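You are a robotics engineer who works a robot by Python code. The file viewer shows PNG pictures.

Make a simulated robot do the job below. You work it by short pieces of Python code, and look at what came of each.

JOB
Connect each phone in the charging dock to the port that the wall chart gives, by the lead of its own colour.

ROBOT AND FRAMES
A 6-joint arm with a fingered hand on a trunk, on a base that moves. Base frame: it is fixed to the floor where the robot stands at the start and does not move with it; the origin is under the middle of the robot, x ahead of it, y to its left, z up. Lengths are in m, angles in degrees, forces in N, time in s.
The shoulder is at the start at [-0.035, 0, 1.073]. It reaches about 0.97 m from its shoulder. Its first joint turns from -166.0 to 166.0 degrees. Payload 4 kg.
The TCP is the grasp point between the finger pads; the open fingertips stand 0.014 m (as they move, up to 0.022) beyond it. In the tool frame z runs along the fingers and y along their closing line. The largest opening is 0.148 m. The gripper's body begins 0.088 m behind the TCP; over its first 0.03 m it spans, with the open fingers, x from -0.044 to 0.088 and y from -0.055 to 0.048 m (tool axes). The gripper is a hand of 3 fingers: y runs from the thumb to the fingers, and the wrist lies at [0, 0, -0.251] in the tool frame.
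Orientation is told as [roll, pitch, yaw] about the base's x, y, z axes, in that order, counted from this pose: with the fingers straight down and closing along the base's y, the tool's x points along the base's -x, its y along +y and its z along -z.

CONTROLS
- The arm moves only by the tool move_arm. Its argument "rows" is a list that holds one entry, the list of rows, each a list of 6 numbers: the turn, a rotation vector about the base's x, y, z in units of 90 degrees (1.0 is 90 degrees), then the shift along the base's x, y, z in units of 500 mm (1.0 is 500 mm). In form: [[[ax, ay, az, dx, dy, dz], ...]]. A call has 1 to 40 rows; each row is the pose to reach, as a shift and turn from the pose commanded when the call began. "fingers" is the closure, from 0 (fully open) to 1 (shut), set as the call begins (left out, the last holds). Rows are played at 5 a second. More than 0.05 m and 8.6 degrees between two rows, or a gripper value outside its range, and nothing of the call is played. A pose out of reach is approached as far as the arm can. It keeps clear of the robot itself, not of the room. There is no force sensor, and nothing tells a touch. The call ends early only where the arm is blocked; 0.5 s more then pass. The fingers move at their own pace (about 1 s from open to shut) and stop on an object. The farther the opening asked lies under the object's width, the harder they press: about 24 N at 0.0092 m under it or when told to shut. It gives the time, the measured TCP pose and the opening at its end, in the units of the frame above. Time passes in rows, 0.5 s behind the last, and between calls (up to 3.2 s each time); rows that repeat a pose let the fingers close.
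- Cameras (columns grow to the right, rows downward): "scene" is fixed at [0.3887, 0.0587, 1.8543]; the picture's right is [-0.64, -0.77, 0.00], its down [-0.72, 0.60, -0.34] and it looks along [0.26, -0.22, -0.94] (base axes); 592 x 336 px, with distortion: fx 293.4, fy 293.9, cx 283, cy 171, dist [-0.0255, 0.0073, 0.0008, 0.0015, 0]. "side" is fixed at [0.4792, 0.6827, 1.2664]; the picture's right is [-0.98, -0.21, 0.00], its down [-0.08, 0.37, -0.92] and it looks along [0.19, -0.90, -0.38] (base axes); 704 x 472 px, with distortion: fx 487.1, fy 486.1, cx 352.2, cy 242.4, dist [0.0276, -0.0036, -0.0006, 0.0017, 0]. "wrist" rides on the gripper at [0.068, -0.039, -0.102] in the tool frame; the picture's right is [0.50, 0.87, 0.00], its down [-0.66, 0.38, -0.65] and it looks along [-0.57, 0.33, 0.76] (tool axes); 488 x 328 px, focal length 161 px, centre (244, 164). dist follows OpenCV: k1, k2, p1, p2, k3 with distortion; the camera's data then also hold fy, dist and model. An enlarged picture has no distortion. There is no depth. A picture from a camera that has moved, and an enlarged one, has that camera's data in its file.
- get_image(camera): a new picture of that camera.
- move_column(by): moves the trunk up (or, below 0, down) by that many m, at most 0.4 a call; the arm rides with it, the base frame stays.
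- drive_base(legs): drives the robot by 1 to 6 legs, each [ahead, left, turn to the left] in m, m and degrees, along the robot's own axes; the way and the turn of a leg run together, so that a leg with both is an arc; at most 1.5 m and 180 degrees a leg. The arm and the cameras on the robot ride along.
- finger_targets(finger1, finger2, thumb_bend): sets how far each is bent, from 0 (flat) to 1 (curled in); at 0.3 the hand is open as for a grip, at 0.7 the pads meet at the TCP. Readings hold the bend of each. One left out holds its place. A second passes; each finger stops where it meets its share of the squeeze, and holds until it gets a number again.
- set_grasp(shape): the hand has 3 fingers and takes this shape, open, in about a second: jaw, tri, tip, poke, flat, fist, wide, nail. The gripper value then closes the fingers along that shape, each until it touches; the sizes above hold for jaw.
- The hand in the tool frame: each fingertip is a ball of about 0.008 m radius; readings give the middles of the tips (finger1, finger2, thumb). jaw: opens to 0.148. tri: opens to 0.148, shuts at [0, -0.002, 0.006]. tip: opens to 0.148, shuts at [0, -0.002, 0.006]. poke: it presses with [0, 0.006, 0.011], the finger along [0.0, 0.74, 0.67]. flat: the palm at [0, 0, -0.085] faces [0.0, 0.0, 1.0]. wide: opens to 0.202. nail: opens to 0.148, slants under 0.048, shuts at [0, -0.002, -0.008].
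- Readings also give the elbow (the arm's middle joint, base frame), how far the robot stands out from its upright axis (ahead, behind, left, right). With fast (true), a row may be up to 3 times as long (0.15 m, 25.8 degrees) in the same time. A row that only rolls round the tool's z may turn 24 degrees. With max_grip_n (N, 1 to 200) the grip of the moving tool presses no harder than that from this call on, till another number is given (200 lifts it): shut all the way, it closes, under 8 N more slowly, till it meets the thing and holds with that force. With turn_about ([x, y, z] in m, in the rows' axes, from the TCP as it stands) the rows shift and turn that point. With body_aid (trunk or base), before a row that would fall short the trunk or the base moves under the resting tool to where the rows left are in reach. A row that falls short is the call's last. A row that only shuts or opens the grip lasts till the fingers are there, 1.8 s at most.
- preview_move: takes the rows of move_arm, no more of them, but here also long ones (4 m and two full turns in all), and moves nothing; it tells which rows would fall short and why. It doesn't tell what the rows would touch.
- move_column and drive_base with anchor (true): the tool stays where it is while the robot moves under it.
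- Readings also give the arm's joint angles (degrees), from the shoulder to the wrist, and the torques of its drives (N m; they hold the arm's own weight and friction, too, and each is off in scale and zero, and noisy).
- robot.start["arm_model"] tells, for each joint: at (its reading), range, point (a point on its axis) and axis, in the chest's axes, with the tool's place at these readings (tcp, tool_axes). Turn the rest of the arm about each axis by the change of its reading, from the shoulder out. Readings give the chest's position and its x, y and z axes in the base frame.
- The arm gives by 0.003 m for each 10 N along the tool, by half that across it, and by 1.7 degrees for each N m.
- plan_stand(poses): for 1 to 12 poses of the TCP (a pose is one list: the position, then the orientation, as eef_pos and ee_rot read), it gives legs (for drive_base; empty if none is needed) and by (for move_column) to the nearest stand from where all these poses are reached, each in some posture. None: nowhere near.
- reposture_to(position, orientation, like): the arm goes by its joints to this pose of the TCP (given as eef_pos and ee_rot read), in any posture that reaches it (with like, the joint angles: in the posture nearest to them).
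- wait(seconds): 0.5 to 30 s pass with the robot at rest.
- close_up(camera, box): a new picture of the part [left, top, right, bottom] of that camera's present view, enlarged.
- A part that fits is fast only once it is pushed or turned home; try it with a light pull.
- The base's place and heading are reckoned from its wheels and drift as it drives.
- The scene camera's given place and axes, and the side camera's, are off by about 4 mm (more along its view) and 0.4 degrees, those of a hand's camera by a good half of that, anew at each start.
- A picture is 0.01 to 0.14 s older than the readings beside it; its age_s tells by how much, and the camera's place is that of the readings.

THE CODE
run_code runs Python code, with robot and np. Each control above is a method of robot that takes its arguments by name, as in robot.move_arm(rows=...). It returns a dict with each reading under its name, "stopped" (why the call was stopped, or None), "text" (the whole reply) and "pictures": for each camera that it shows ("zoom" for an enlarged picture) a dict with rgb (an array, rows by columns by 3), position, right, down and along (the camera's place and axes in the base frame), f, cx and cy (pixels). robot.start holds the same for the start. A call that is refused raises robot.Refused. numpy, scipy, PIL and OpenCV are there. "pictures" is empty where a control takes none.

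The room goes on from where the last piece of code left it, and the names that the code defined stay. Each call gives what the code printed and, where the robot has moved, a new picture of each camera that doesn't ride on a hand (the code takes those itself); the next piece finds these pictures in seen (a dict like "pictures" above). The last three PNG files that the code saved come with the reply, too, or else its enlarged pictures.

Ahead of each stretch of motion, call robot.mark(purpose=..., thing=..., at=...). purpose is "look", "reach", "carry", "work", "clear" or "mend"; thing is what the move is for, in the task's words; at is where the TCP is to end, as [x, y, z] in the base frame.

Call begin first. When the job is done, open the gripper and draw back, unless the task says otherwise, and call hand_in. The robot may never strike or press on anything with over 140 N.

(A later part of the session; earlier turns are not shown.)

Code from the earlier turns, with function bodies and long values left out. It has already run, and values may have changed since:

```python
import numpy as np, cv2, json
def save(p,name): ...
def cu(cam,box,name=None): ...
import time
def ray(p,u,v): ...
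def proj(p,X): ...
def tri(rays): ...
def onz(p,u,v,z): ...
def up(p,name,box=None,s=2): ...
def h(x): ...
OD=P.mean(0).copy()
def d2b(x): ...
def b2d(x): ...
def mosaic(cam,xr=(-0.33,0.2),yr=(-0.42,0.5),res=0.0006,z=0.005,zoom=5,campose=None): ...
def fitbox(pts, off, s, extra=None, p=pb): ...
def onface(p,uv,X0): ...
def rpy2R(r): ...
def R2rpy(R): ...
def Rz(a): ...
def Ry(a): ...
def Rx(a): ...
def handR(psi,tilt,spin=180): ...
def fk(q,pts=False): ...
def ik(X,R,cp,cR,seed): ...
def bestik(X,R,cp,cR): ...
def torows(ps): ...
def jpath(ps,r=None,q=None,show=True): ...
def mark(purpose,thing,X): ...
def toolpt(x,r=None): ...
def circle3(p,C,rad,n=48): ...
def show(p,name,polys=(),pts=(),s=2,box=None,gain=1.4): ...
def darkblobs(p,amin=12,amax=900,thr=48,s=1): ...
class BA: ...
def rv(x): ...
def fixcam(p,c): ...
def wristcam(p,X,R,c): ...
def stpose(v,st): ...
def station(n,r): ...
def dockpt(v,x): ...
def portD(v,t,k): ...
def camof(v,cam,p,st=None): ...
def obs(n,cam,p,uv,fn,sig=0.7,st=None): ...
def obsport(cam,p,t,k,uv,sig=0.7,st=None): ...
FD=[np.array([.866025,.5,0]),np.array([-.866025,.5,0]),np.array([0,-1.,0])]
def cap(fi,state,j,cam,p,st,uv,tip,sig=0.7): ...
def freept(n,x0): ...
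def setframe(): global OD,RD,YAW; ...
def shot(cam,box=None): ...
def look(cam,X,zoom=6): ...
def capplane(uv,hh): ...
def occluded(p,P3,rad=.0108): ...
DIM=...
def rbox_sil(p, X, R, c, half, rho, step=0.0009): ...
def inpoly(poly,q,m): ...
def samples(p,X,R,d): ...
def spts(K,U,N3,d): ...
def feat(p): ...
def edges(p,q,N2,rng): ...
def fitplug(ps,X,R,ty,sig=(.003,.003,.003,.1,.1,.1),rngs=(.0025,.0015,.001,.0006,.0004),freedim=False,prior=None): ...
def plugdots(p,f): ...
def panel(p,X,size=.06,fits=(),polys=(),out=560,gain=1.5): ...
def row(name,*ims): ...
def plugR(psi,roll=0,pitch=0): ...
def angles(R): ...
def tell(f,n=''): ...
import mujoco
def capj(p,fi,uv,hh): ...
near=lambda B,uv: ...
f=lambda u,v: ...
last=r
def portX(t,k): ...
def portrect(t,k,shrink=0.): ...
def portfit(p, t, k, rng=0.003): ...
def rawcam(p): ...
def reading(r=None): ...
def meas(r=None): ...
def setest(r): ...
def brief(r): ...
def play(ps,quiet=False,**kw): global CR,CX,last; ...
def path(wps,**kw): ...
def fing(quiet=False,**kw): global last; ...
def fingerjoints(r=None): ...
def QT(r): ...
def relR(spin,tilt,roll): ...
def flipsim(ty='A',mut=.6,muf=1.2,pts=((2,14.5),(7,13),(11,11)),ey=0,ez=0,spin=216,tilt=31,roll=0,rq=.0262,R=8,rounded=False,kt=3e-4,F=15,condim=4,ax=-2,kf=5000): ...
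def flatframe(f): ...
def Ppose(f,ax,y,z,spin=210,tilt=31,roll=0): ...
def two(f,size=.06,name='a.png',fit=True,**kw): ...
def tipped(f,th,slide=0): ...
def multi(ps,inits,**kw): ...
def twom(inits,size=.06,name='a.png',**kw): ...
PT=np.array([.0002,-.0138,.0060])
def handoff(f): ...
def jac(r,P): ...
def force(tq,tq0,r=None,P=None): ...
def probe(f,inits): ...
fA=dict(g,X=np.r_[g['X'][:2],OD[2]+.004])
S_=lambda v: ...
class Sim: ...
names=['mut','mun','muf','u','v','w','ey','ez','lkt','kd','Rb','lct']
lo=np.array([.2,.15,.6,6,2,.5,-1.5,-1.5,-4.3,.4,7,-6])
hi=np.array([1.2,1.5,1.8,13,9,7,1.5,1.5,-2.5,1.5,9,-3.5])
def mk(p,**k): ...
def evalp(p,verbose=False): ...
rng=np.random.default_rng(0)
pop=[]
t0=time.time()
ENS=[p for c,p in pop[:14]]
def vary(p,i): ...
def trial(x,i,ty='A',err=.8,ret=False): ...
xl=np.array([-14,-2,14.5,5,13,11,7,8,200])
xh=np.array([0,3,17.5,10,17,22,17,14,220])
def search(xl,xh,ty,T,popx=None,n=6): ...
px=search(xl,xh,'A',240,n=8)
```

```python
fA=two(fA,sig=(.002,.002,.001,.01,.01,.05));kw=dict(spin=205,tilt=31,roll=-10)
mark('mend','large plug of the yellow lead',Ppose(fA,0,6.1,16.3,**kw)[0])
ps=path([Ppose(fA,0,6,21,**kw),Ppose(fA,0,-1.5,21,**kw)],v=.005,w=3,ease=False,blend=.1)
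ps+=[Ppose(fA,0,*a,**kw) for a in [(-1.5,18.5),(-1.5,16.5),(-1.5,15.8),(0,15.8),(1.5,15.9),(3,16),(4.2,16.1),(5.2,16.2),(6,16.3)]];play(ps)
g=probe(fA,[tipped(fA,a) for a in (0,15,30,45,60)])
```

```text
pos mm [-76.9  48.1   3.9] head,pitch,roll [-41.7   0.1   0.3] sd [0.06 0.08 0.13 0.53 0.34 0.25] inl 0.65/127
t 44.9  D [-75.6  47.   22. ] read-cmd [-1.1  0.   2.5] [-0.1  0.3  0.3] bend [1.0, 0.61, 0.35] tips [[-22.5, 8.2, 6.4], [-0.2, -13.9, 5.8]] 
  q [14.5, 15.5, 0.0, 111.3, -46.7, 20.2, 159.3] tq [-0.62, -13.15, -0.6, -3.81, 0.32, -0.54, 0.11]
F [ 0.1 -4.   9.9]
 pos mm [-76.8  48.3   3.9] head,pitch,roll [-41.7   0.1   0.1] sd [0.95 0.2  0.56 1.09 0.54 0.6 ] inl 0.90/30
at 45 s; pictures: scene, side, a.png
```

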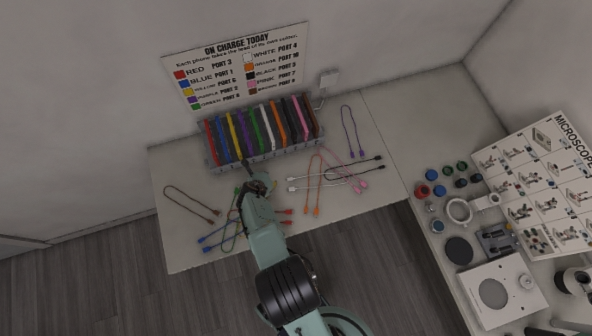

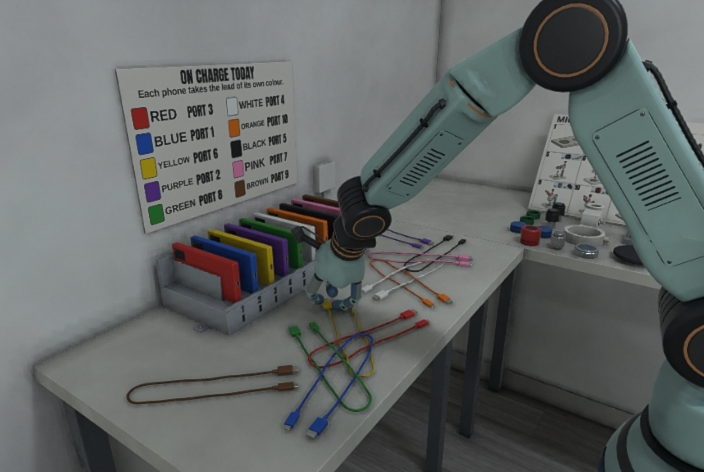

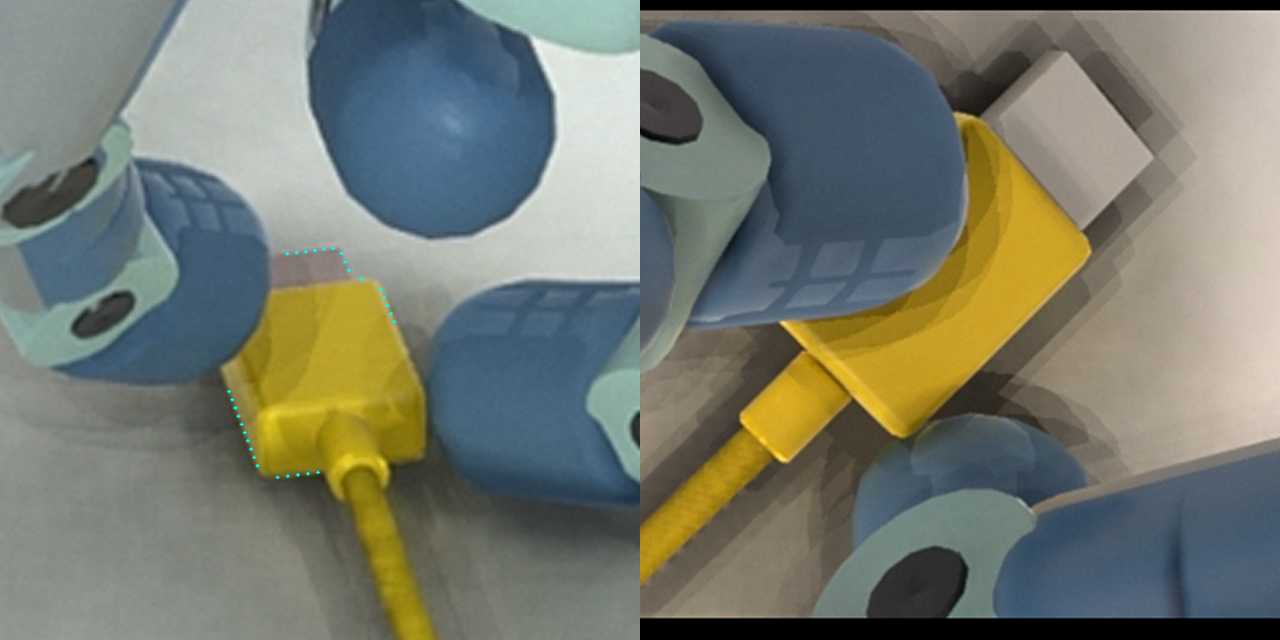

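```python
kw=dict(spin=207,tilt=31,roll=-4)
mark('mend','large plug of the yellow lead',Ppose(fA,0,0,21,**kw)[0])
ps=path([Ppose(fA,0,5,22,spin=206,tilt=31,roll=-7),Ppose(fA,0,0,21.5,**kw)],v=.004,w=2,ease=False,blend=.1);play(ps)
p=look('side',fA['X']+[-.02,0,0],5);up(p,'a.png',s=1.2)
import inspect
_src=None
class Sim2(Sim):
    def __init__(s,**k):
        _fx=mujoco.MjModel.from_xml_string
        H=relR(k.get('spin',210),k.get('tilt',31),k.get('roll',-1.5));t=H@np.cross([0,0,1.],FD[1])
        class M:
            @staticmethod
            def from_xml_string(x):
                i=x.index('<geom type="capsule"',x.index('name="Qh"'))
                return _fx(x[:i]+f'<joint name="Qt" type="slide" axis="{S_(t)}" stiffness="1600" damping="10"/>'+x[i:])
        old=mujoco.MjModel;mujoco.MjModel=M
        try: Sim.__init__(s,**k)
        finally: mujoco.MjModel=old
def mk(p,**k):
    a=dict(mut=p[0],mun=p[1],muf=p[2],nail=(p[3],p[4],p[5]),ey=p[6],ez=p[7],kt=10**p[8],kd=p[9],Rb=p[10],ct=10**p[11]);a.update(k);return Sim2(**a)
xl=np.array([-4.5,-2,14.5,5,13,11,7,8,200]);xh=np.array([-2,3,17.5,10,17,22,17,14,220])
px=search(xl,xh,'A',200,n=8);print(len(px))
for c,x in px[:8]: print(round(c,2),x.round(1))
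for i in range(8,16): print(trial(px[0][1],i,ret=True).state())
```

```text
t 46.1  D [-78.7  43.   28.9] read-cmd [ 1.9  0.7 -2.2] [ 0.2 -0.1  0.1] bend [1.0, 0.57, 0.35] tips [[-29.2, 12.2, 5.0], [-0.2, -13.9, 5.8]] 
  q [13.2, 16.5, 0.0, 108.1, -44.1, 27.4, 152.6] tq [1.35, -17.48, -0.69, -6.58, -0.3, -0.13, 0.09]
324
2.31 [ -3.4  -1.5  16.1   8.   16.7  17.   11.2   8.  203.1]
2.6 [ -2.6  -2.   15.6   8.1  16.6  18.6   9.8   8.9 203.8]
2.65 [ -2.8  -1.3  15.4   8.1  16.4  16.6  11.6   9.6 203.3]
2.66 [ -2.7  -1.6  15.6   8.1  16.3  16.4  12.1   9.6 202.8]
2.68 [ -4.2  -1.6  15.7   7.8  16.4  17.3  10.3   8.  205.2]
2.85 [ -3.8  -1.7  15.3   8.2  16.5  16.9   9.9   8.  206.7]
2.88 [ -3.6  -1.9  15.    8.2  16.5  17.3   9.7   8.  206.3]
2.93 [ -3.6  -1.6  15.8   8.1  16.6  17.   10.5   8.  206.6]
0(0)F3.0 44(44)F1.8 c49 64(64)F11.3 c94 | pos [3.  9.8 8.6] ypr [ 20.   1. -94.] gap 23.9 skew 11 -4 mid [-3.  -4.2]
0(0)F4.4 51(51)F2.2 c60 62(64)F6.9 c93 | pos [ 4.4 10.3  9.6] ypr [ 23.  -1. -94.] gap 23.6 skew 12 -2 mid [-3.7 -3.3]
0(0)F4.8 54(55)F2.3 c62 53(66)F7.2 c95 | pos [ 5.8 12.6 10.5] ypr [ 31.  -3. -95.] gap 22.8 skew 16 1 mid [-4.7 -3.6]
0(0)F3.7 38(38)F2.4 c39 59(65)F7.7 c95 | pos [3.7 7.6 9.3] ypr [ 26.   1. -96.] gap 23.4 skew 13 -2 mid [-2.9 -3.4]
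0(0)F3.3 38(38)F1.7 c38 58(59)F7.6 c95 | pos [2.8 7.5 9.2] ypr [ 23.   1. -95.] gap 23.9 skew 12 -2 mid [-2.2 -4. ]
0(0)F2.8 43(43)F0.7 c47 66(71)F5.2 c94 | pos [3.9 9.6 9.7] ypr [ 22.   0. -94.] gap 23.8 skew 12 -2 mid [-3.5 -3.2]
0(0)F4.8 47(47)F3.0 c58 56(71)F7.1 c93 | pos [ 4.9 11.6 11. ] ypr [ 29.  -4. -94.] gap 22.9 skew 15 1 mid [-3.9 -3.1]
0(0)F3.7 52(52)F1.9 c61 70(70)F5.9 c94 | pos [ 4.5 10.2  9.6] ypr [ 22.  -1. -94.] gap 23.6 skew 12 -3 mid [-3.9 -3.6]
at 46 s; pictures: scene, side, a.png
```

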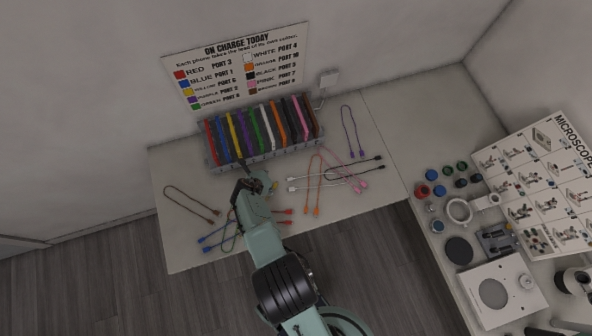

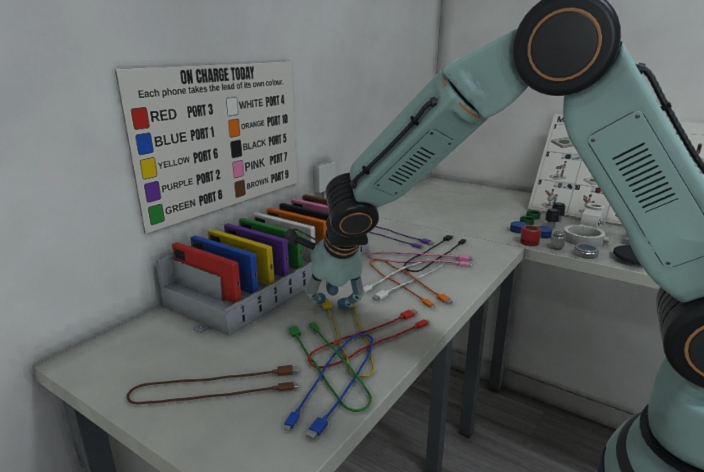

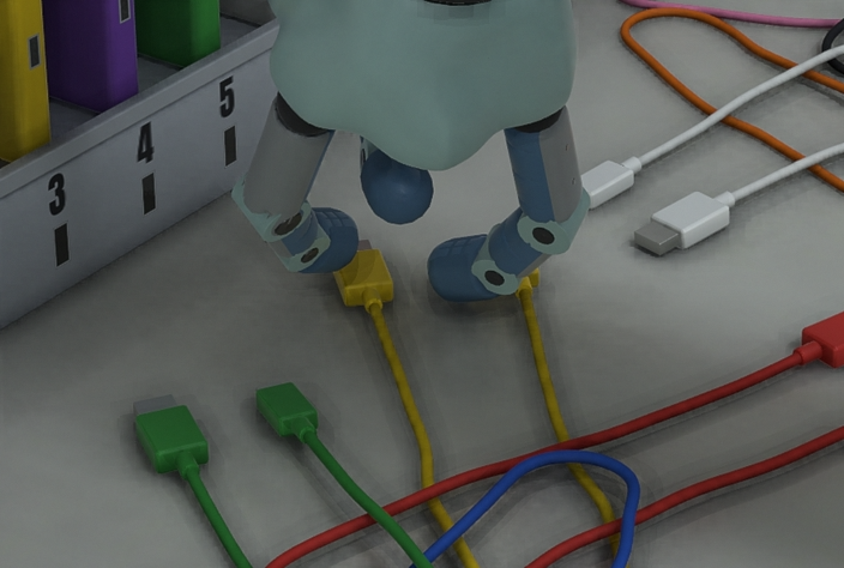

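```python
r=fing(finger2=0.605);print(r['fingertips'])
fA=two(fA,sig=(.002,.002,.001,.01,.01,.05))
```

```text
t 46.9  D [-78.7  43.   28.9] read-cmd [ 2.   0.6 -2.2] [ 0.2 -0.1 -0. ] bend [1.0, 0.6, 0.35] tips [[-24.1, 13.1, 5.9], [-0.2, -13.9, 5.8]] 
  q [13.2, 16.5, 0.0, 108.1, -44.2, 27.4, 152.7] tq [0.69, -17.53, -0.32, -6.08, -0.26, -0.07, 0.04]
[[-0.0178, -0.0098, -0.0452], [-0.0241, 0.0131, 0.0059], [-0.0002, -0.0139, 0.0058]]
 pos mm [-76.9  47.7   3.7] head,pitch,roll [-44.2  -0.    0.2] sd [0.08 0.09 0.18 0.55 0.49 0.35] inl 0.47/104
at 47 s; pictures: scene, side, a.png
```

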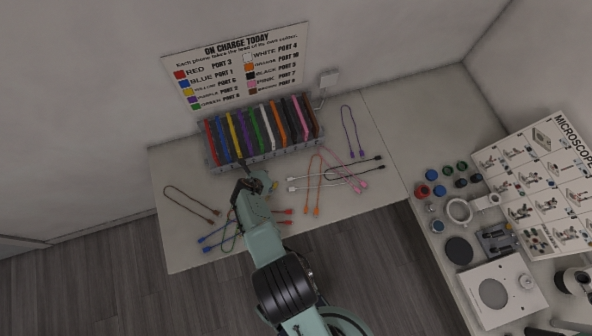

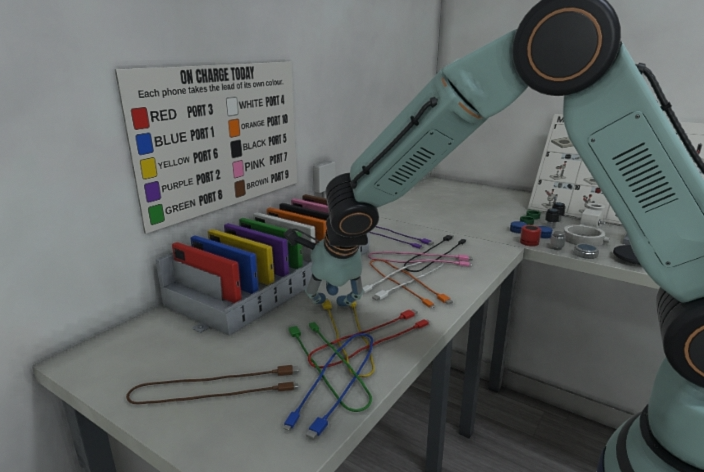

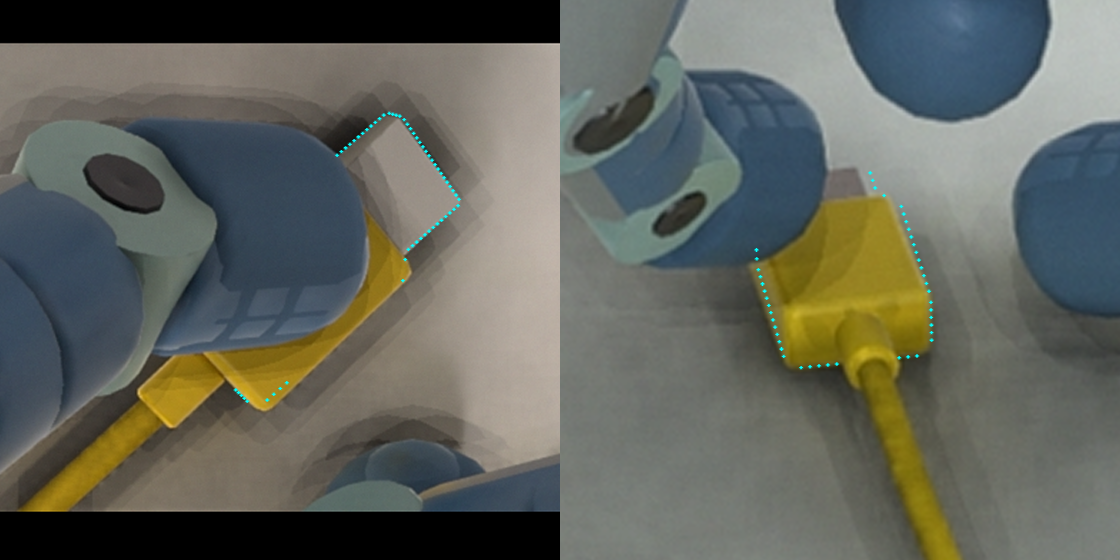

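```python
fA=dict(fA,X=d2b([-.0769,.0481,.004]),R=plugR(-41.7));print(handoff(fA));kw=dict(spin=207,tilt=31,roll=-3)
mark('work','large plug of the yellow lead',Ppose(fA,0,8,16,**kw)[0])
ps=[Ppose(fA,0,*a,**kw) for a in [(0,19),(0,17),(0,16),(1.5,16),(3,16),(4.5,16),(6,16),(7,16),(8,16)]];play(ps)
g=probe(fA,[tipped(fA,a) for a in (0,15,30,45,60)])
```

```text
(array([-0.0718,  1.0118,  0.2628]), array([0.0656, 0.1259, 0.2873]))
t 49.0  D [-73.3  49.   23.6] read-cmd [ 0.1  0.9 -0.9] [ 0.1 -0.  -0.1] bend [1.0, 0.6, 0.35] tips [[-21.5, 13.6, 4.8], [-0.2, -13.9, 5.8]] 
  q [12.2, 18.1, 0.0, 106.3, -44.2, 29.1, 152.9] tq [0.88, -17.95, -0.33, -6.5, -0.32, -0.04, 0.04]
F [-1.2 -0.5  0.6]
 pos mm [-76.6  48.4   3.9] head,pitch,roll [-41.5  -0.1   0.1] sd [0.95 0.2  0.55 0.94 0.49 0.54] inl 0.80/49
at 49 s; pictures: scene, side, a.png
```

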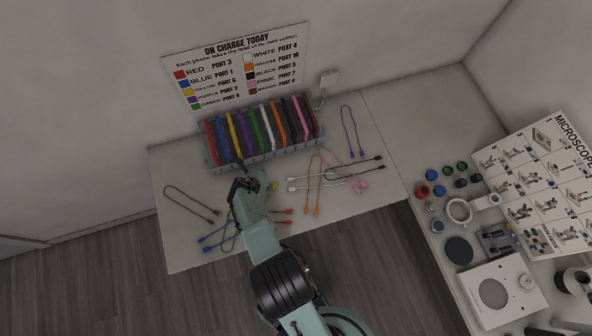

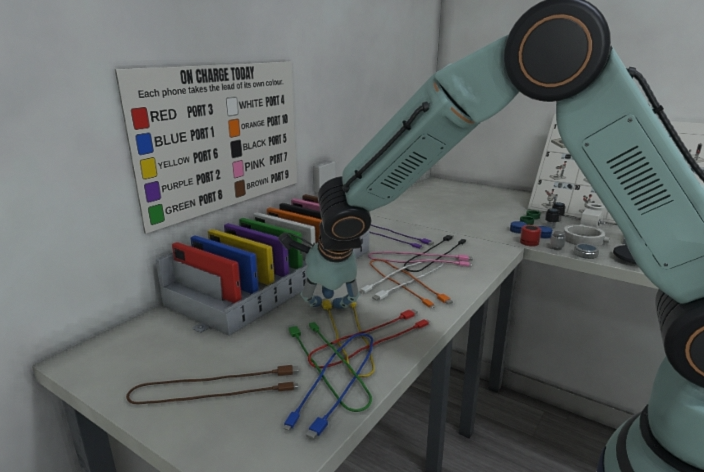

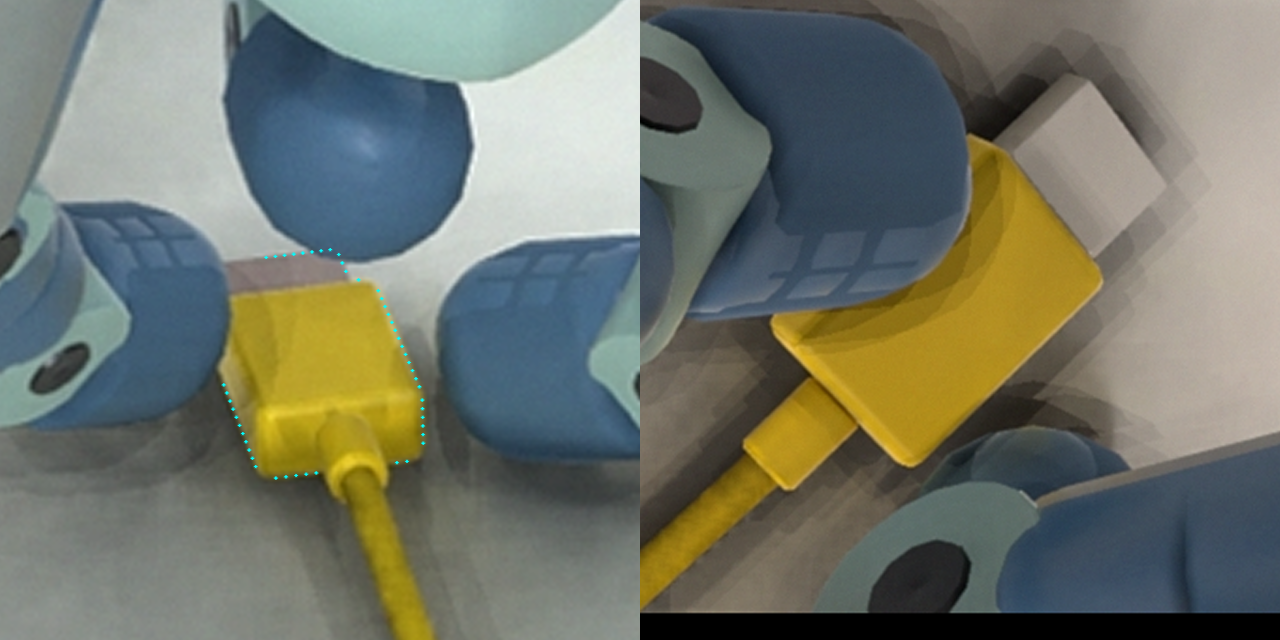

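```python
fA=dict(g,X=np.r_[g['X'][:2],OD[2]+.004])
def score(s,ty):
    d=s.d;M=d.xmat[1].reshape(3,3);ln=d.xpos[3]-d.xpos[4];gap=np.linalg.norm(ln);lp=M.T@ln/gap;mid=M.T@((d.xpos[3]+d.xpos[4])/2-d.qpos[:3])*1e3
    sk=np.degrees(np.arcsin(lp[:2]));return min(10,(abs(sk[1])/10)**2+(abs(sk[0])/16)**2+(max(0,abs(mid[1])-2.5)/2.5)**2+(max(0,abs(mid[0]+2)-2)/4)**2+max(0,-d.actuator_force[2]-6)/6)
def trial(x,i,ty='A',err=(1.3,.7),ret=False):
    roll,spin,rq,y0,z0,y1,z1,y2,z2,r1,y3,z3=x;g_=np.random.default_rng(i);p=vary(ENS[i%len(ENS)],i);p[6]+=err[0]*[-1,1,0,.6,-.6,.3,-.3,1][i%8];p[7]+=g_.uniform(-1,1)*err[1]
    if i%4==3:p[8]=-3.6
    s=mk(p,roll=roll,ty=ty,spin=spin,rq=rq/1e3);s.put(y0,z0+4);s.go(y0,z0,100,20).go(y1,z1,350,0).go(y2,z2,200,40).close(r1/1e3,n=int(max(0,rq-r1)/.04)+40).go(y3,z3,250,40).close(n=350)
    return s if ret else score(s,ty)
xl=np.array([-6,196,18,-4,14.5,4,13,5,9,11,7,8]);xh=np.array([2,216,28,2,17.5,10,17.5,14,17,22,17,14])
px=search(xl,xh,'A',420,n=8);print(len(px))
for c,x in px[:8]: print(round(c,2),x.round(1))
for i in range(8,16): print(trial(px[0][1],i,ret=True).state())
```

```text
905
1.93 [  0.5 213.2  21.   -2.   16.8   6.2  15.7  14.    9.   11.    7.   13.8]
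1.93 [  0.9 214.8  21.2  -3.4  17.    4.   15.   14.    9.   11.    7.3  14. ]
1.94 [ -0.2 216.   21.3  -1.4  16.5   4.8  15.8  13.8   9.   11.7   7.4  13.3]
1.94 [ -1.6 216.   20.5  -2.1  16.4   4.8  16.7  14.    9.1  11.    8.   13.9]
1.95 [ -1.6 215.   20.9  -1.5  16.3   4.8  16.3  13.8   9.3  11.    8.3  14. ]
1.96 [  0.5 214.1  21.1  -1.5  16.2   5.7  15.9  14.    9.   11.   10.   14. ]
1.96 [  1.  212.7  21.2  -3.   17.5   5.3  16.   13.3   9.1  12.3   7.   13.9]
1.97 [ -0.6 216.   21.   -2.   16.5   4.2  16.   13.6   9.   11.    7.6  14. ]
0(0)F2.0 3(3)F2.1 46(46)F9.6 c89 83(89)F0.2 c118 | pos [ 6.7  4.7 10.2] ypr [  44.    8. -119.] gap 24.3 skew 16 -9 mid [-1.5 -8.4]
0(0)F1.6 19(19)F2.1 0(61)F2.3 c0 0(0)F-0.3 c14 | pos [5.4 6.9 7.2] ypr [ 40.  -8. -14.] gap 24.2 skew 4 84 mid [ 2.2 -0.1]
0(0)F1.5 13(13)F2.0 33(61)F2.7 c53 54(54)F-0.3 c96 | pos [ 6.8 10.3 10.3] ypr [ 44.  -6. -97.] gap 22.4 skew 10 17 mid [-1.9 -8.2]
0(0)F2.6 12(12)F2.9 72(84)F3.6 c94 97(99)F-0.3 c112 | pos [ 4.7  5.6 12.3] ypr [  37.    8. -113.] gap 23.5 skew 12 -8 mid [-1.4 -4. ]
0(0)F2.8 0(0)F2.6 48(72)F4.1 c86 92(92)F-0.3 c110 | pos [ 5.9  4.2 11. ] ypr [  35.    7. -111.] gap 23.9 skew 11 -6 mid [-2.8 -5.6]
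0(0)F1.4 11(11)F1.7 50(63)F2.1 c88 91(91)F-0.3 c111 | pos [ 4.7  5.9 13.1] ypr [  35.    7. -111.] gap 23.9 skew 11 -6 mid [-1.4 -4.7]
0(0)F1.9 8(8)F2.0 31(67)F3.0 c46 46(46)F-0.2 c89 | pos [6.2 9.1 8.8] ypr [ 37.  -5. -89.] gap 21.0 skew 3 25 mid [-1.1 -9.5]
0(0)F2.0 19(19)F2.5 71(76)F2.9 c96 97(99)F-0.3 c111 | pos [ 4.8  7.8 12.7] ypr [  35.    7. -112.] gap 23.8 skew 11 -7 mid [-1.6 -4.6]
at 49 s; pictures: none, as the robot has not moved
```

```python
def dragto(s,th,z,y=0):
    while -s.ypr()[2]<th-3 and y<11:
        y+=.3;s.go(y,z,25,0);s.log.pop()
    s.go(y,z,1,80);return y
def trial(x,i,ty='A',ret=False,th=None):
    roll,spin,rq,z0,r1,dy,z3,ax=x;g_=np.random.default_rng(i);p=vary(ENS[i%len(ENS)],i);p[7]+=g_.uniform(-1,1)*.6
    if i%4==3:p[8]=-3.6
    s=mk(p,roll=roll,ty=ty,spin=spin,rq=rq/1e3,ax=ax);s.put(0,z0+4);s.go(0,z0,100,20);y=dragto(s,th or [26,44,35,30,40,33,28,42][i%8],z0)
    s.close(r1/1e3,n=int(max(0,rq-r1)/.04)+40).go(y+dy,z3,300,40).close(n=350)
    return s if ret else score(s,ty)
xl=np.array([-5,196,25,15,8,-2,8,-3]);xh=np.array([3,216,30,17,22,9,14,3])
px=search(xl,xh,'A',330,n=8);print(len(px))
for c,x in px[:8]: print(round(c,2),x.round(1))
for i in range(8,16): print(trial(px[0][1],i,ret=True).state())
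```

```text
520
1.09 [ -5.  198.4  28.4  15.5  16.1   3.    9.3   1.9]
1.09 [ -3.9 196.   25.6  15.7  17.3   3.6   9.    3. ]
1.11 [ -5.  196.   25.6  15.5  18.1   2.8   9.5   2.4]
1.11 [ -4.4 197.3  28.2  15.4  16.4   3.7   9.5   1.5]
1.12 [ -4.2 197.2  27.5  15.5  17.    3.5   9.4   2.1]
1.13 [ -4.6 196.   25.5  15.5  17.7   1.7   9.4   2. ]
1.13 [ -5.  197.   27.   15.5  16.7   3.8   9.4   2.6]
1.14 [ -4.9 196.6  26.7  15.5  17.3   3.3   8.9   2.8]
0(0)F6.5 27(27)F6.0 c41 54(54)F15.1 c85 | pos [1.5 9.1 7.9] ypr [ 14.   1. -86.] gap 23.5 skew 11 11 mid [-1.3 -8.8]
0(0)F5.6 47(47)F4.4 c63 65(65)F4.9 c92 | pos [4.6 8.9 9.5] ypr [ 20.  -1. -92.] gap 23.7 skew 13 -3 mid [-1.6 -3.3]
0(0)F5.7 36(36)F5.1 c58 57(67)F4.5 c92 | pos [ 4.7  8.9 10.1] ypr [ 25.  -2. -93.] gap 23.0 skew 17 -1 mid [-1.4 -3.5]
0(0)F6.8 32(32)F6.3 c45 63(63)F8.8 c92 | pos [3.  6.3 8.1] ypr [ 22.   0. -92.] gap 23.6 skew 15 -3 mid [-0.7 -4. ]
0(0)F7.1 44(44)F6.1 c0 1(1)F9.0 c29 | pos [ 3.4 10.   6.9] ypr [ 10.   0. -30.] gap 22.0 skew 1 67 mid [-1.6 -5.5]
0(0)F5.0 34(34)F4.4 c51 65(68)F5.6 c91 | pos [3.8 7.1 8.7] ypr [ 18.   0. -92.] gap 23.9 skew 12 -3 mid [-1.1 -3.8]
0(0)F6.3 30(30)F5.6 c47 64(64)F12.0 c91 | pos [3.1 8.2 8.5] ypr [ 21.   1. -92.] gap 22.9 skew 15 -4 mid [-0.8 -4.3]
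0(0)F6.3 44(55)F3.8 c2 0(2)F8.2 c9 | pos [ 6.1 10.6  4.8] ypr [15. -0. -9.] gap 24.7 skew 1 83 mid [-2.6 -2.3]
at 49 s; pictures: none, as the robot has not moved
```

```python
kw=dict(spin=201,tilt=31,roll=-2);AX=1.5
mark('work','large plug of the yellow lead',Ppose(fA,AX,4.5,16,**kw)[0])
ps=path([Ppose(fA,AX,7,20.5,**kw),Ppose(fA,AX,-1,21,**kw)],v=.005,w=3,ease=False,blend=.1)
ps+=[Ppose(fA,AX,*a,**kw) for a in [(-1,18.5),(-1,17),(-1,16.2),(.5,16.1),(2,16),(3.3,16),(4.5,16)]];play(ps)
g=probe(fA,[tipped(fA,a) for a in (0,15,30,45,60)])
```

```text
t 51.4  D [-75.3  46.1  23.1] read-cmd [ 0.3 -0.2 -0.1] [-0.   0.3  0. ] bend [1.0, 0.6, 0.69] tips [[-21.5, 13.6, 4.8], [0.0, -12.1, 5.0]] 
  q [12.4, 18.0, 0.0, 106.1, -43.5, 30.2, 157.1] tq [0.44, -16.52, -0.24, -5.77, -0.03, -0.13, 0.0]
F [-0.2 -1.   2.9]
 pos mm [-76.3  48.6   4.1] head,pitch,roll [-41.3   0.3  -0.3] sd [0.94 0.19 0.57 1.02 0.79 0.48] inl 0.84/43
at 51 s; pictures: scene, side, a.png
```

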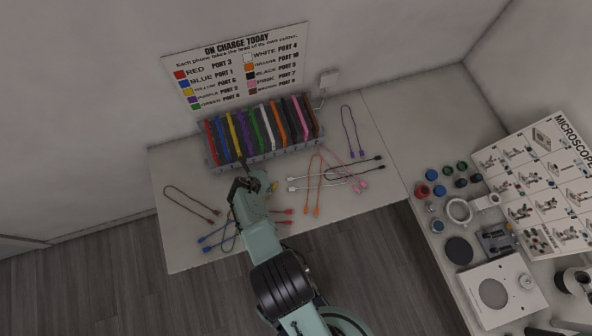

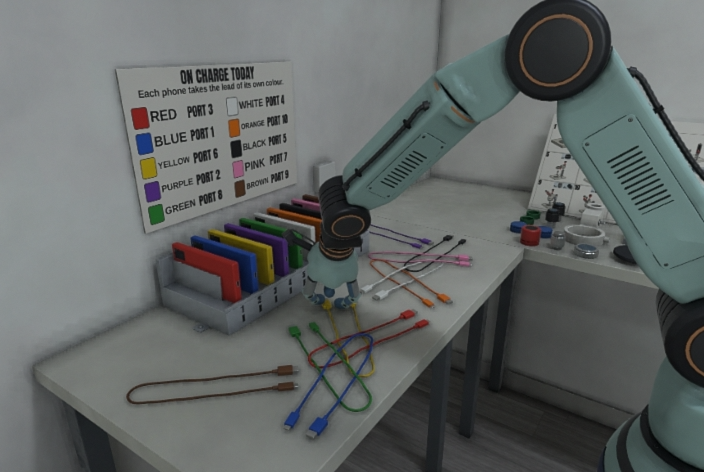

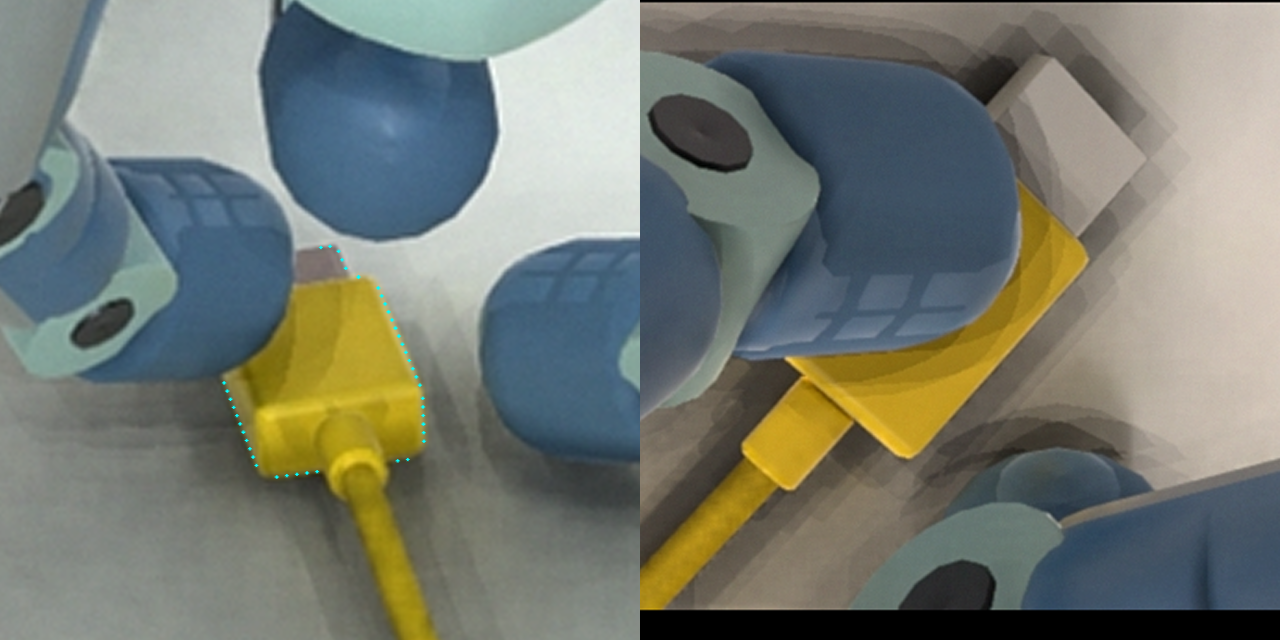

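```python
ps=[Ppose(fA,AX,*a,**kw) for a in [(5.4,16),(6.3,16)]];play(ps)
g=probe(fA,[tipped(fA,a) for a in (0,15,30,45,60)])
```

```text
t 52.1  D [-74.1  47.5  23.1] read-cmd [ 1.  -1.4  0.7] [-0.   0.3  0. ] bend [1.0, 0.6, 0.69] tips [[-21.5, 13.6, 4.8], [0.0, -12.1, 5.0]] 
  q [12.2, 18.2, 0.0, 105.7, -43.4, 30.3, 157.0] tq [0.63, -15.97, -0.38, -4.93, -0.06, 0.05, -0.03]
F [-0.5 -0.3  4.1]
 pos mm [-75.3  49.8   6. ] head,pitch,roll [-40.9  -0.2 -14.9] sd [0.95 0.09 0.74 0.99 2.79 0.72] inl 0.60/40
at 52 s; pictures: scene, side, a.png
```

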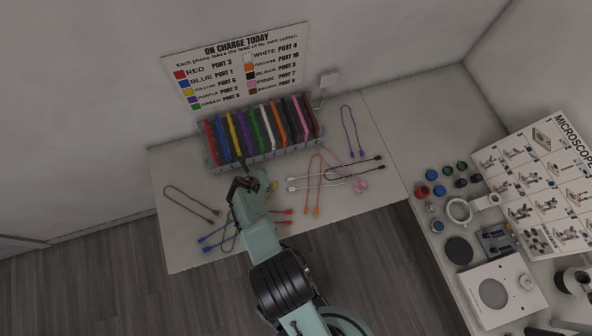

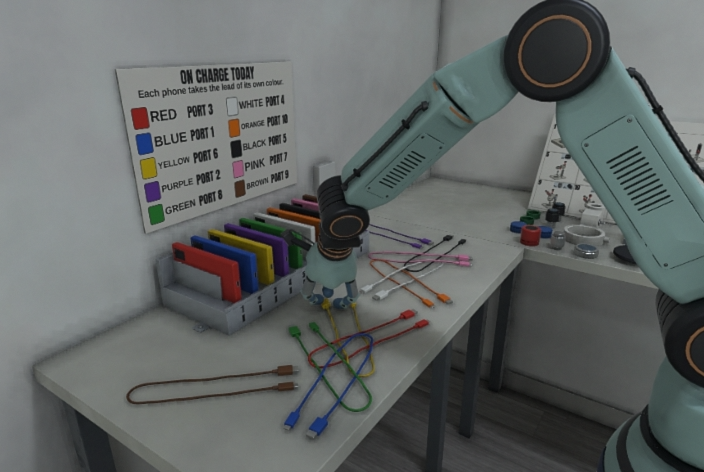

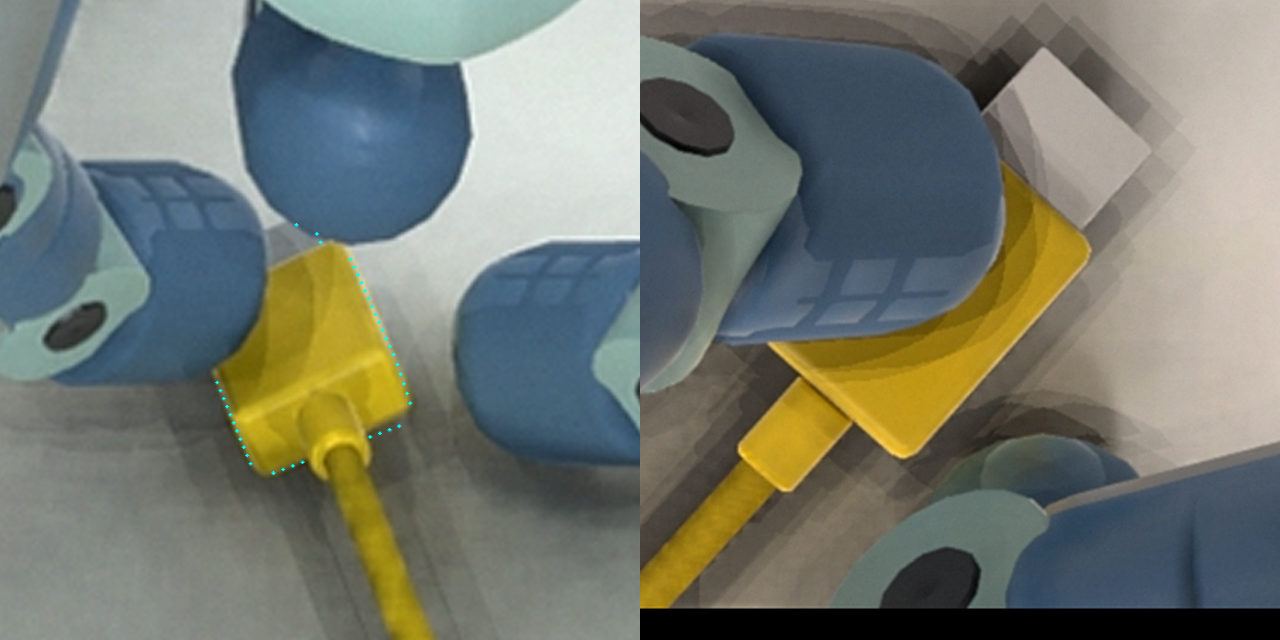

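```python
ps=[Ppose(fA,AX,*a,**kw) for a in [(7,16.2),(7.6,16.4)]];play(ps)
g=probe(fA,[tipped(fA,a) for a in (0,20,30,40,50)])
```

```text
t 53.0  D [-73.2  48.4  23.5] read-cmd [0.3 0.4 0.1] [-0.   0.3 -0.1] bend [1.0, 0.6, 0.35] tips [[-21.5, 13.6, 4.8], [-0.3, -14.7, 5.9]] 
  q [12.1, 18.2, 0.0, 105.6, -43.3, 30.5, 157.0] tq [1.07, -18.01, -0.35, -6.32, -0.32, -0.1, 0.07]
F [-1.3 -0.6  0.9]
 pos mm [-74.8  50.5   6.9] head,pitch,roll [-41.1   0.1 -29.7] sd [0.95 0.14 0.58 1.08 0.61 0.57] inl 0.68/40
at 53 s; pictures: scene, side, a.png
```

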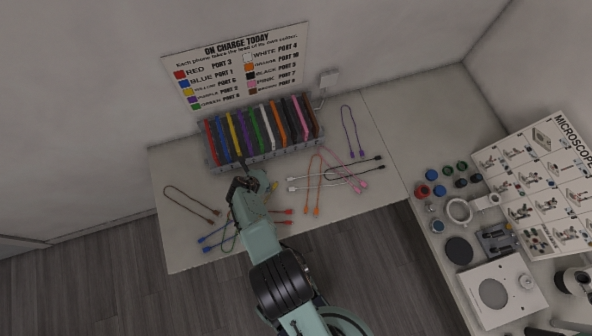

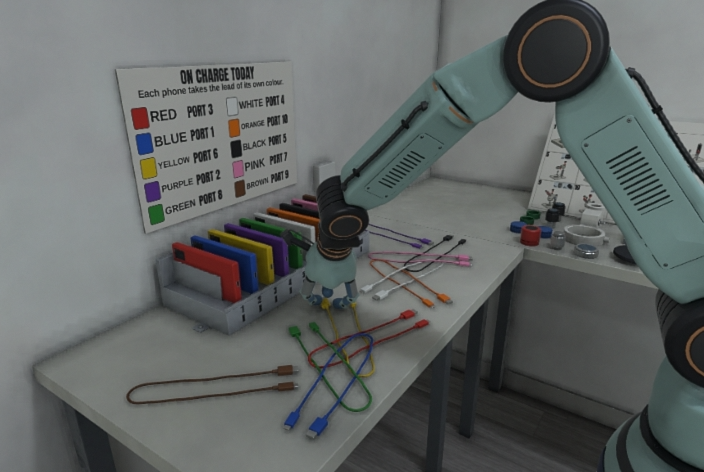

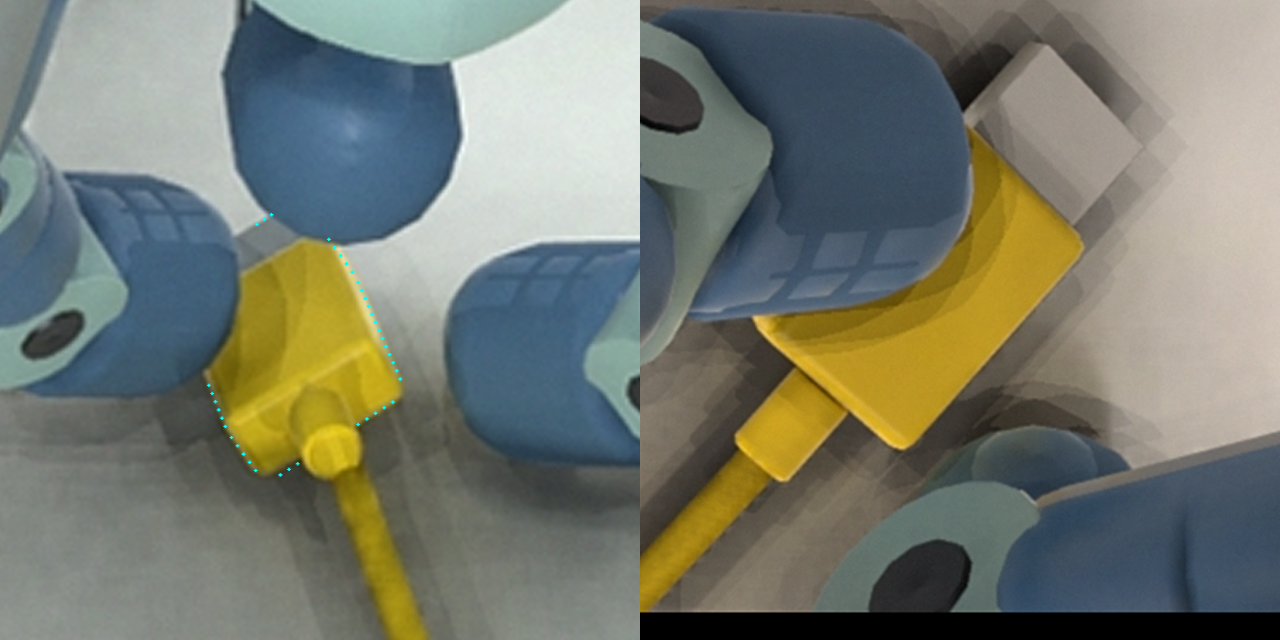

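```python
mark('mend','large plug of the yellow lead',Ppose(fA,AX,0,21,**kw)[0])
ps=path([Ppose(fA,AX,7,20.5,**kw),Ppose(fA,AX,0,20.5,**kw)],v=.005,w=3,ease=False,blend=.1);play(ps)
def flatfit(f,ps=None):
    s5=look('side',f['X']);g=fitplug([s5],np.r_[f['X'][:2],OD[2]+DIM[f['ty']][2]/2],plugR(angles(f['R'])[0]),f['ty'],sig=(.003,.003,1e-4,.003,.003,.06));tell(g,'side');return g
fA=flatfit(fA);print(handoff(fA));free=last['joint torques']
row('a.png',panel(look('side',fA['X']),fA['X'],.06,[fA]),panel(look('wrist',fA['X']),fA['X'],.06,[fA]))
```

```text
t 54.0  D [-78.2  42.7  27.6] read-cmd [0.7 0.9 0.1] [-0.   0.3 -0.1] bend [1.0, 0.6, 0.35] tips [[-21.5, 13.6, 4.8], [-0.3, -14.7, 5.9]] 
  q [12.7, 17.3, 0.0, 106.6, -43.1, 30.1, 156.4] tq [0.53, -17.88, -0.46, -5.97, -0.4, -0.01, 0.09]
side pos mm [-75.8  49.3   3.9] head,pitch,roll [-41.2  -0.    0. ] sd [0.32 0.07 0.1  0.17 0.17 0.52] inl 0.86/42
(array([0.14  , 0.2564, 0.7785]), array([0.068 , 0.1438, 0.3538]))
at 54 s; pictures: scene, side, a.png
```

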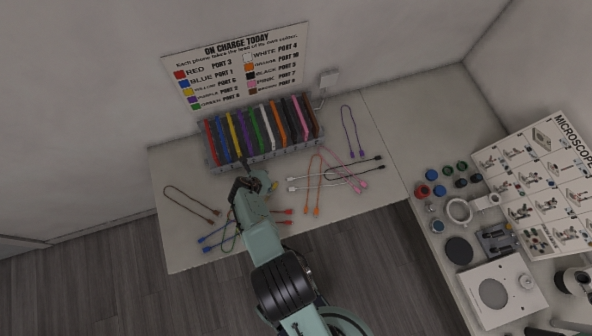

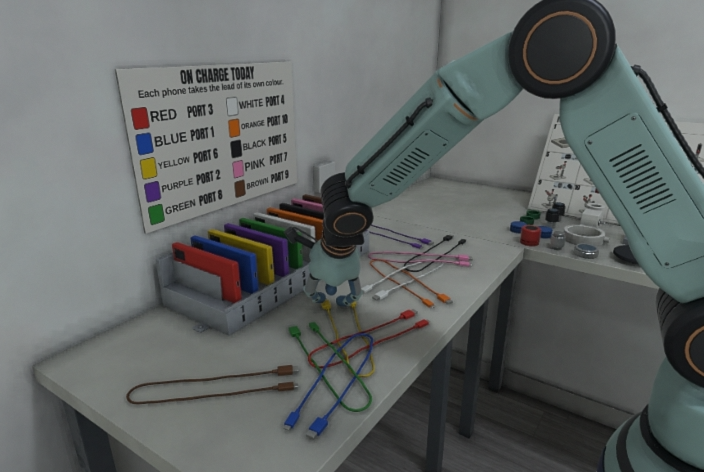

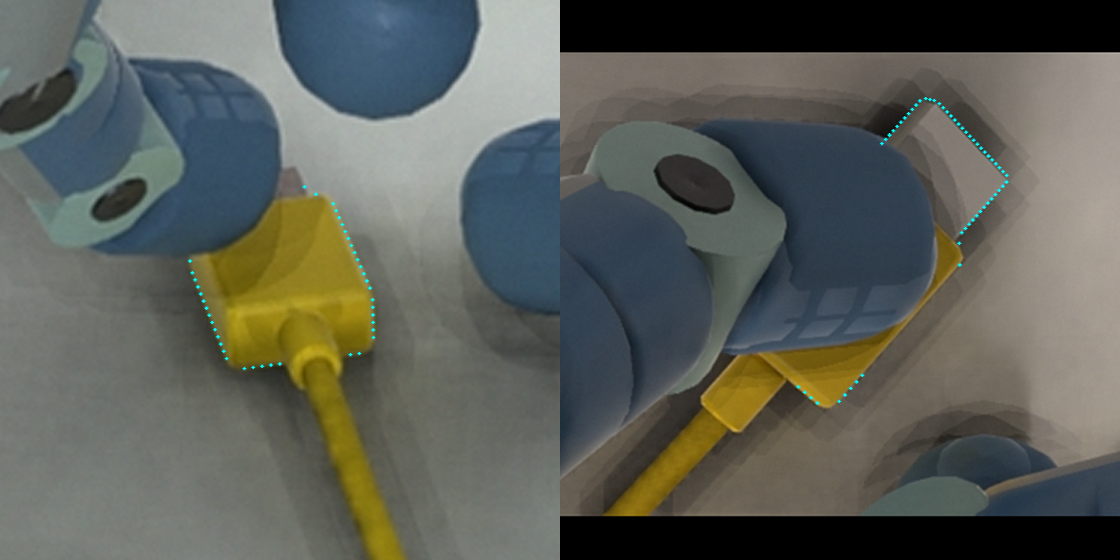

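```python
mark('work','large plug of the yellow lead',Ppose(fA,AX,5.2,17.1,**kw)[0])
ps=[Ppose(fA,AX,*a,**kw) for a in [(0,18.5),(0,17.2),(0,16.8),(1.5,16.8),(3,16.8),(4.2,16.9),(5.2,17.1)]];play(ps)
g=probe(fA,[tipped(fA,a) for a in (0,10,20,30,40)])
```

```text
t 55.4  D [-74.   47.6  24.2] read-cmd [-1.  -0.5 -0.5] [-0.1  0.3 -0.4] bend [1.0, 0.6, 0.69] tips [[-21.5, 13.6, 4.8], [-1.4, -12.9, 5.3]] 
  q [12.2, 18.0, 0.0, 105.9, -43.4, 30.4, 157.0] tq [0.57, -16.7, -0.17, -5.87, -0.1, 0.04, -0.08]
F [ 1.2 -0.   1.2]
 pos mm [-75.2  50.    5.1] head,pitch,roll [-41.1  -0.4  -9.7] sd [0.95 0.11 0.57 0.88 0.63 0.43] inl 0.88/42
at 56 s; pictures: scene, side, a.png
```

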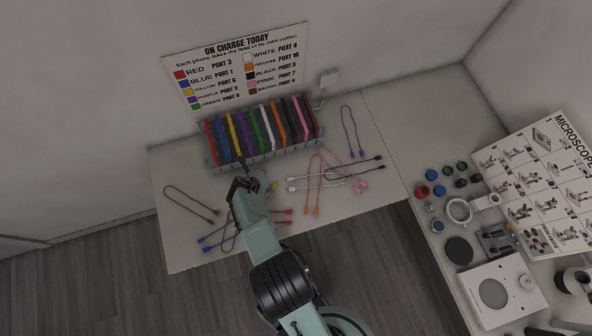

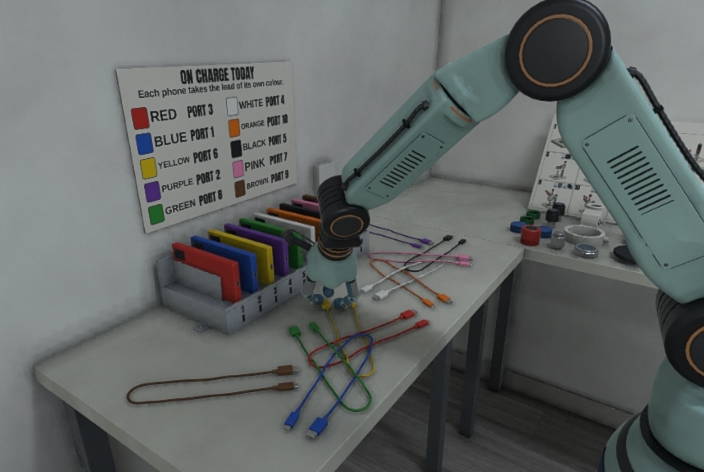

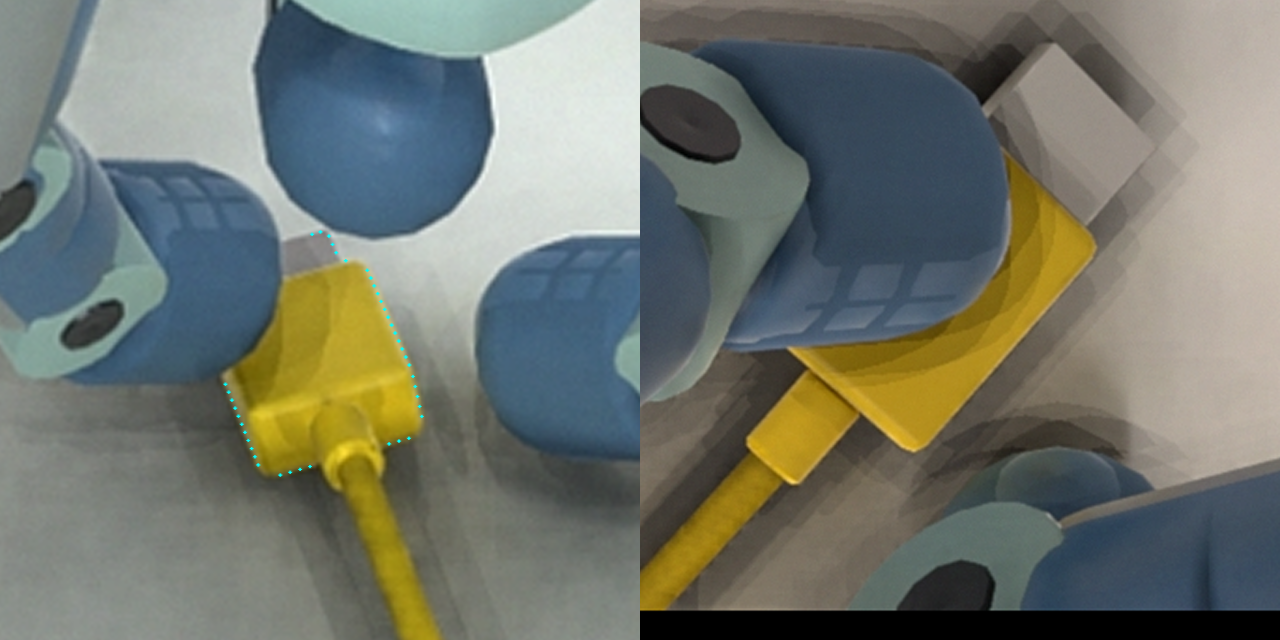

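```python
ps=[Ppose(fA,AX,*a,**kw) for a in [(5.9,17.2),(6.6,17.2)]];play(ps)
g=probe(fA,[tipped(fA,a) for a in (0,10,20,30,40)])
```

```text
t 56.2  D [-73.   48.7  24.3] read-cmd [-0.8  0.6 -0.8] [-0.   0.3 -0.4] bend [1.0, 0.6, 0.35] tips [[-21.5, 13.6, 4.8], [0.4, -12.6, 5.7]] 
  q [12.1, 18.1, 0.0, 105.6, -43.3, 30.6, 157.0] tq [0.45, -17.54, -0.61, -5.76, -0.23, 0.04, -0.01]
F [1.1 0.1 0.2]
 pos mm [-74.5  50.8   6.5] head,pitch,roll [-41.4  -0.2 -20.4] sd [0.96 0.07 0.59 0.82 0.73 0.46] inl 0.82/44
at 56 s; pictures: scene, side, a.png
```

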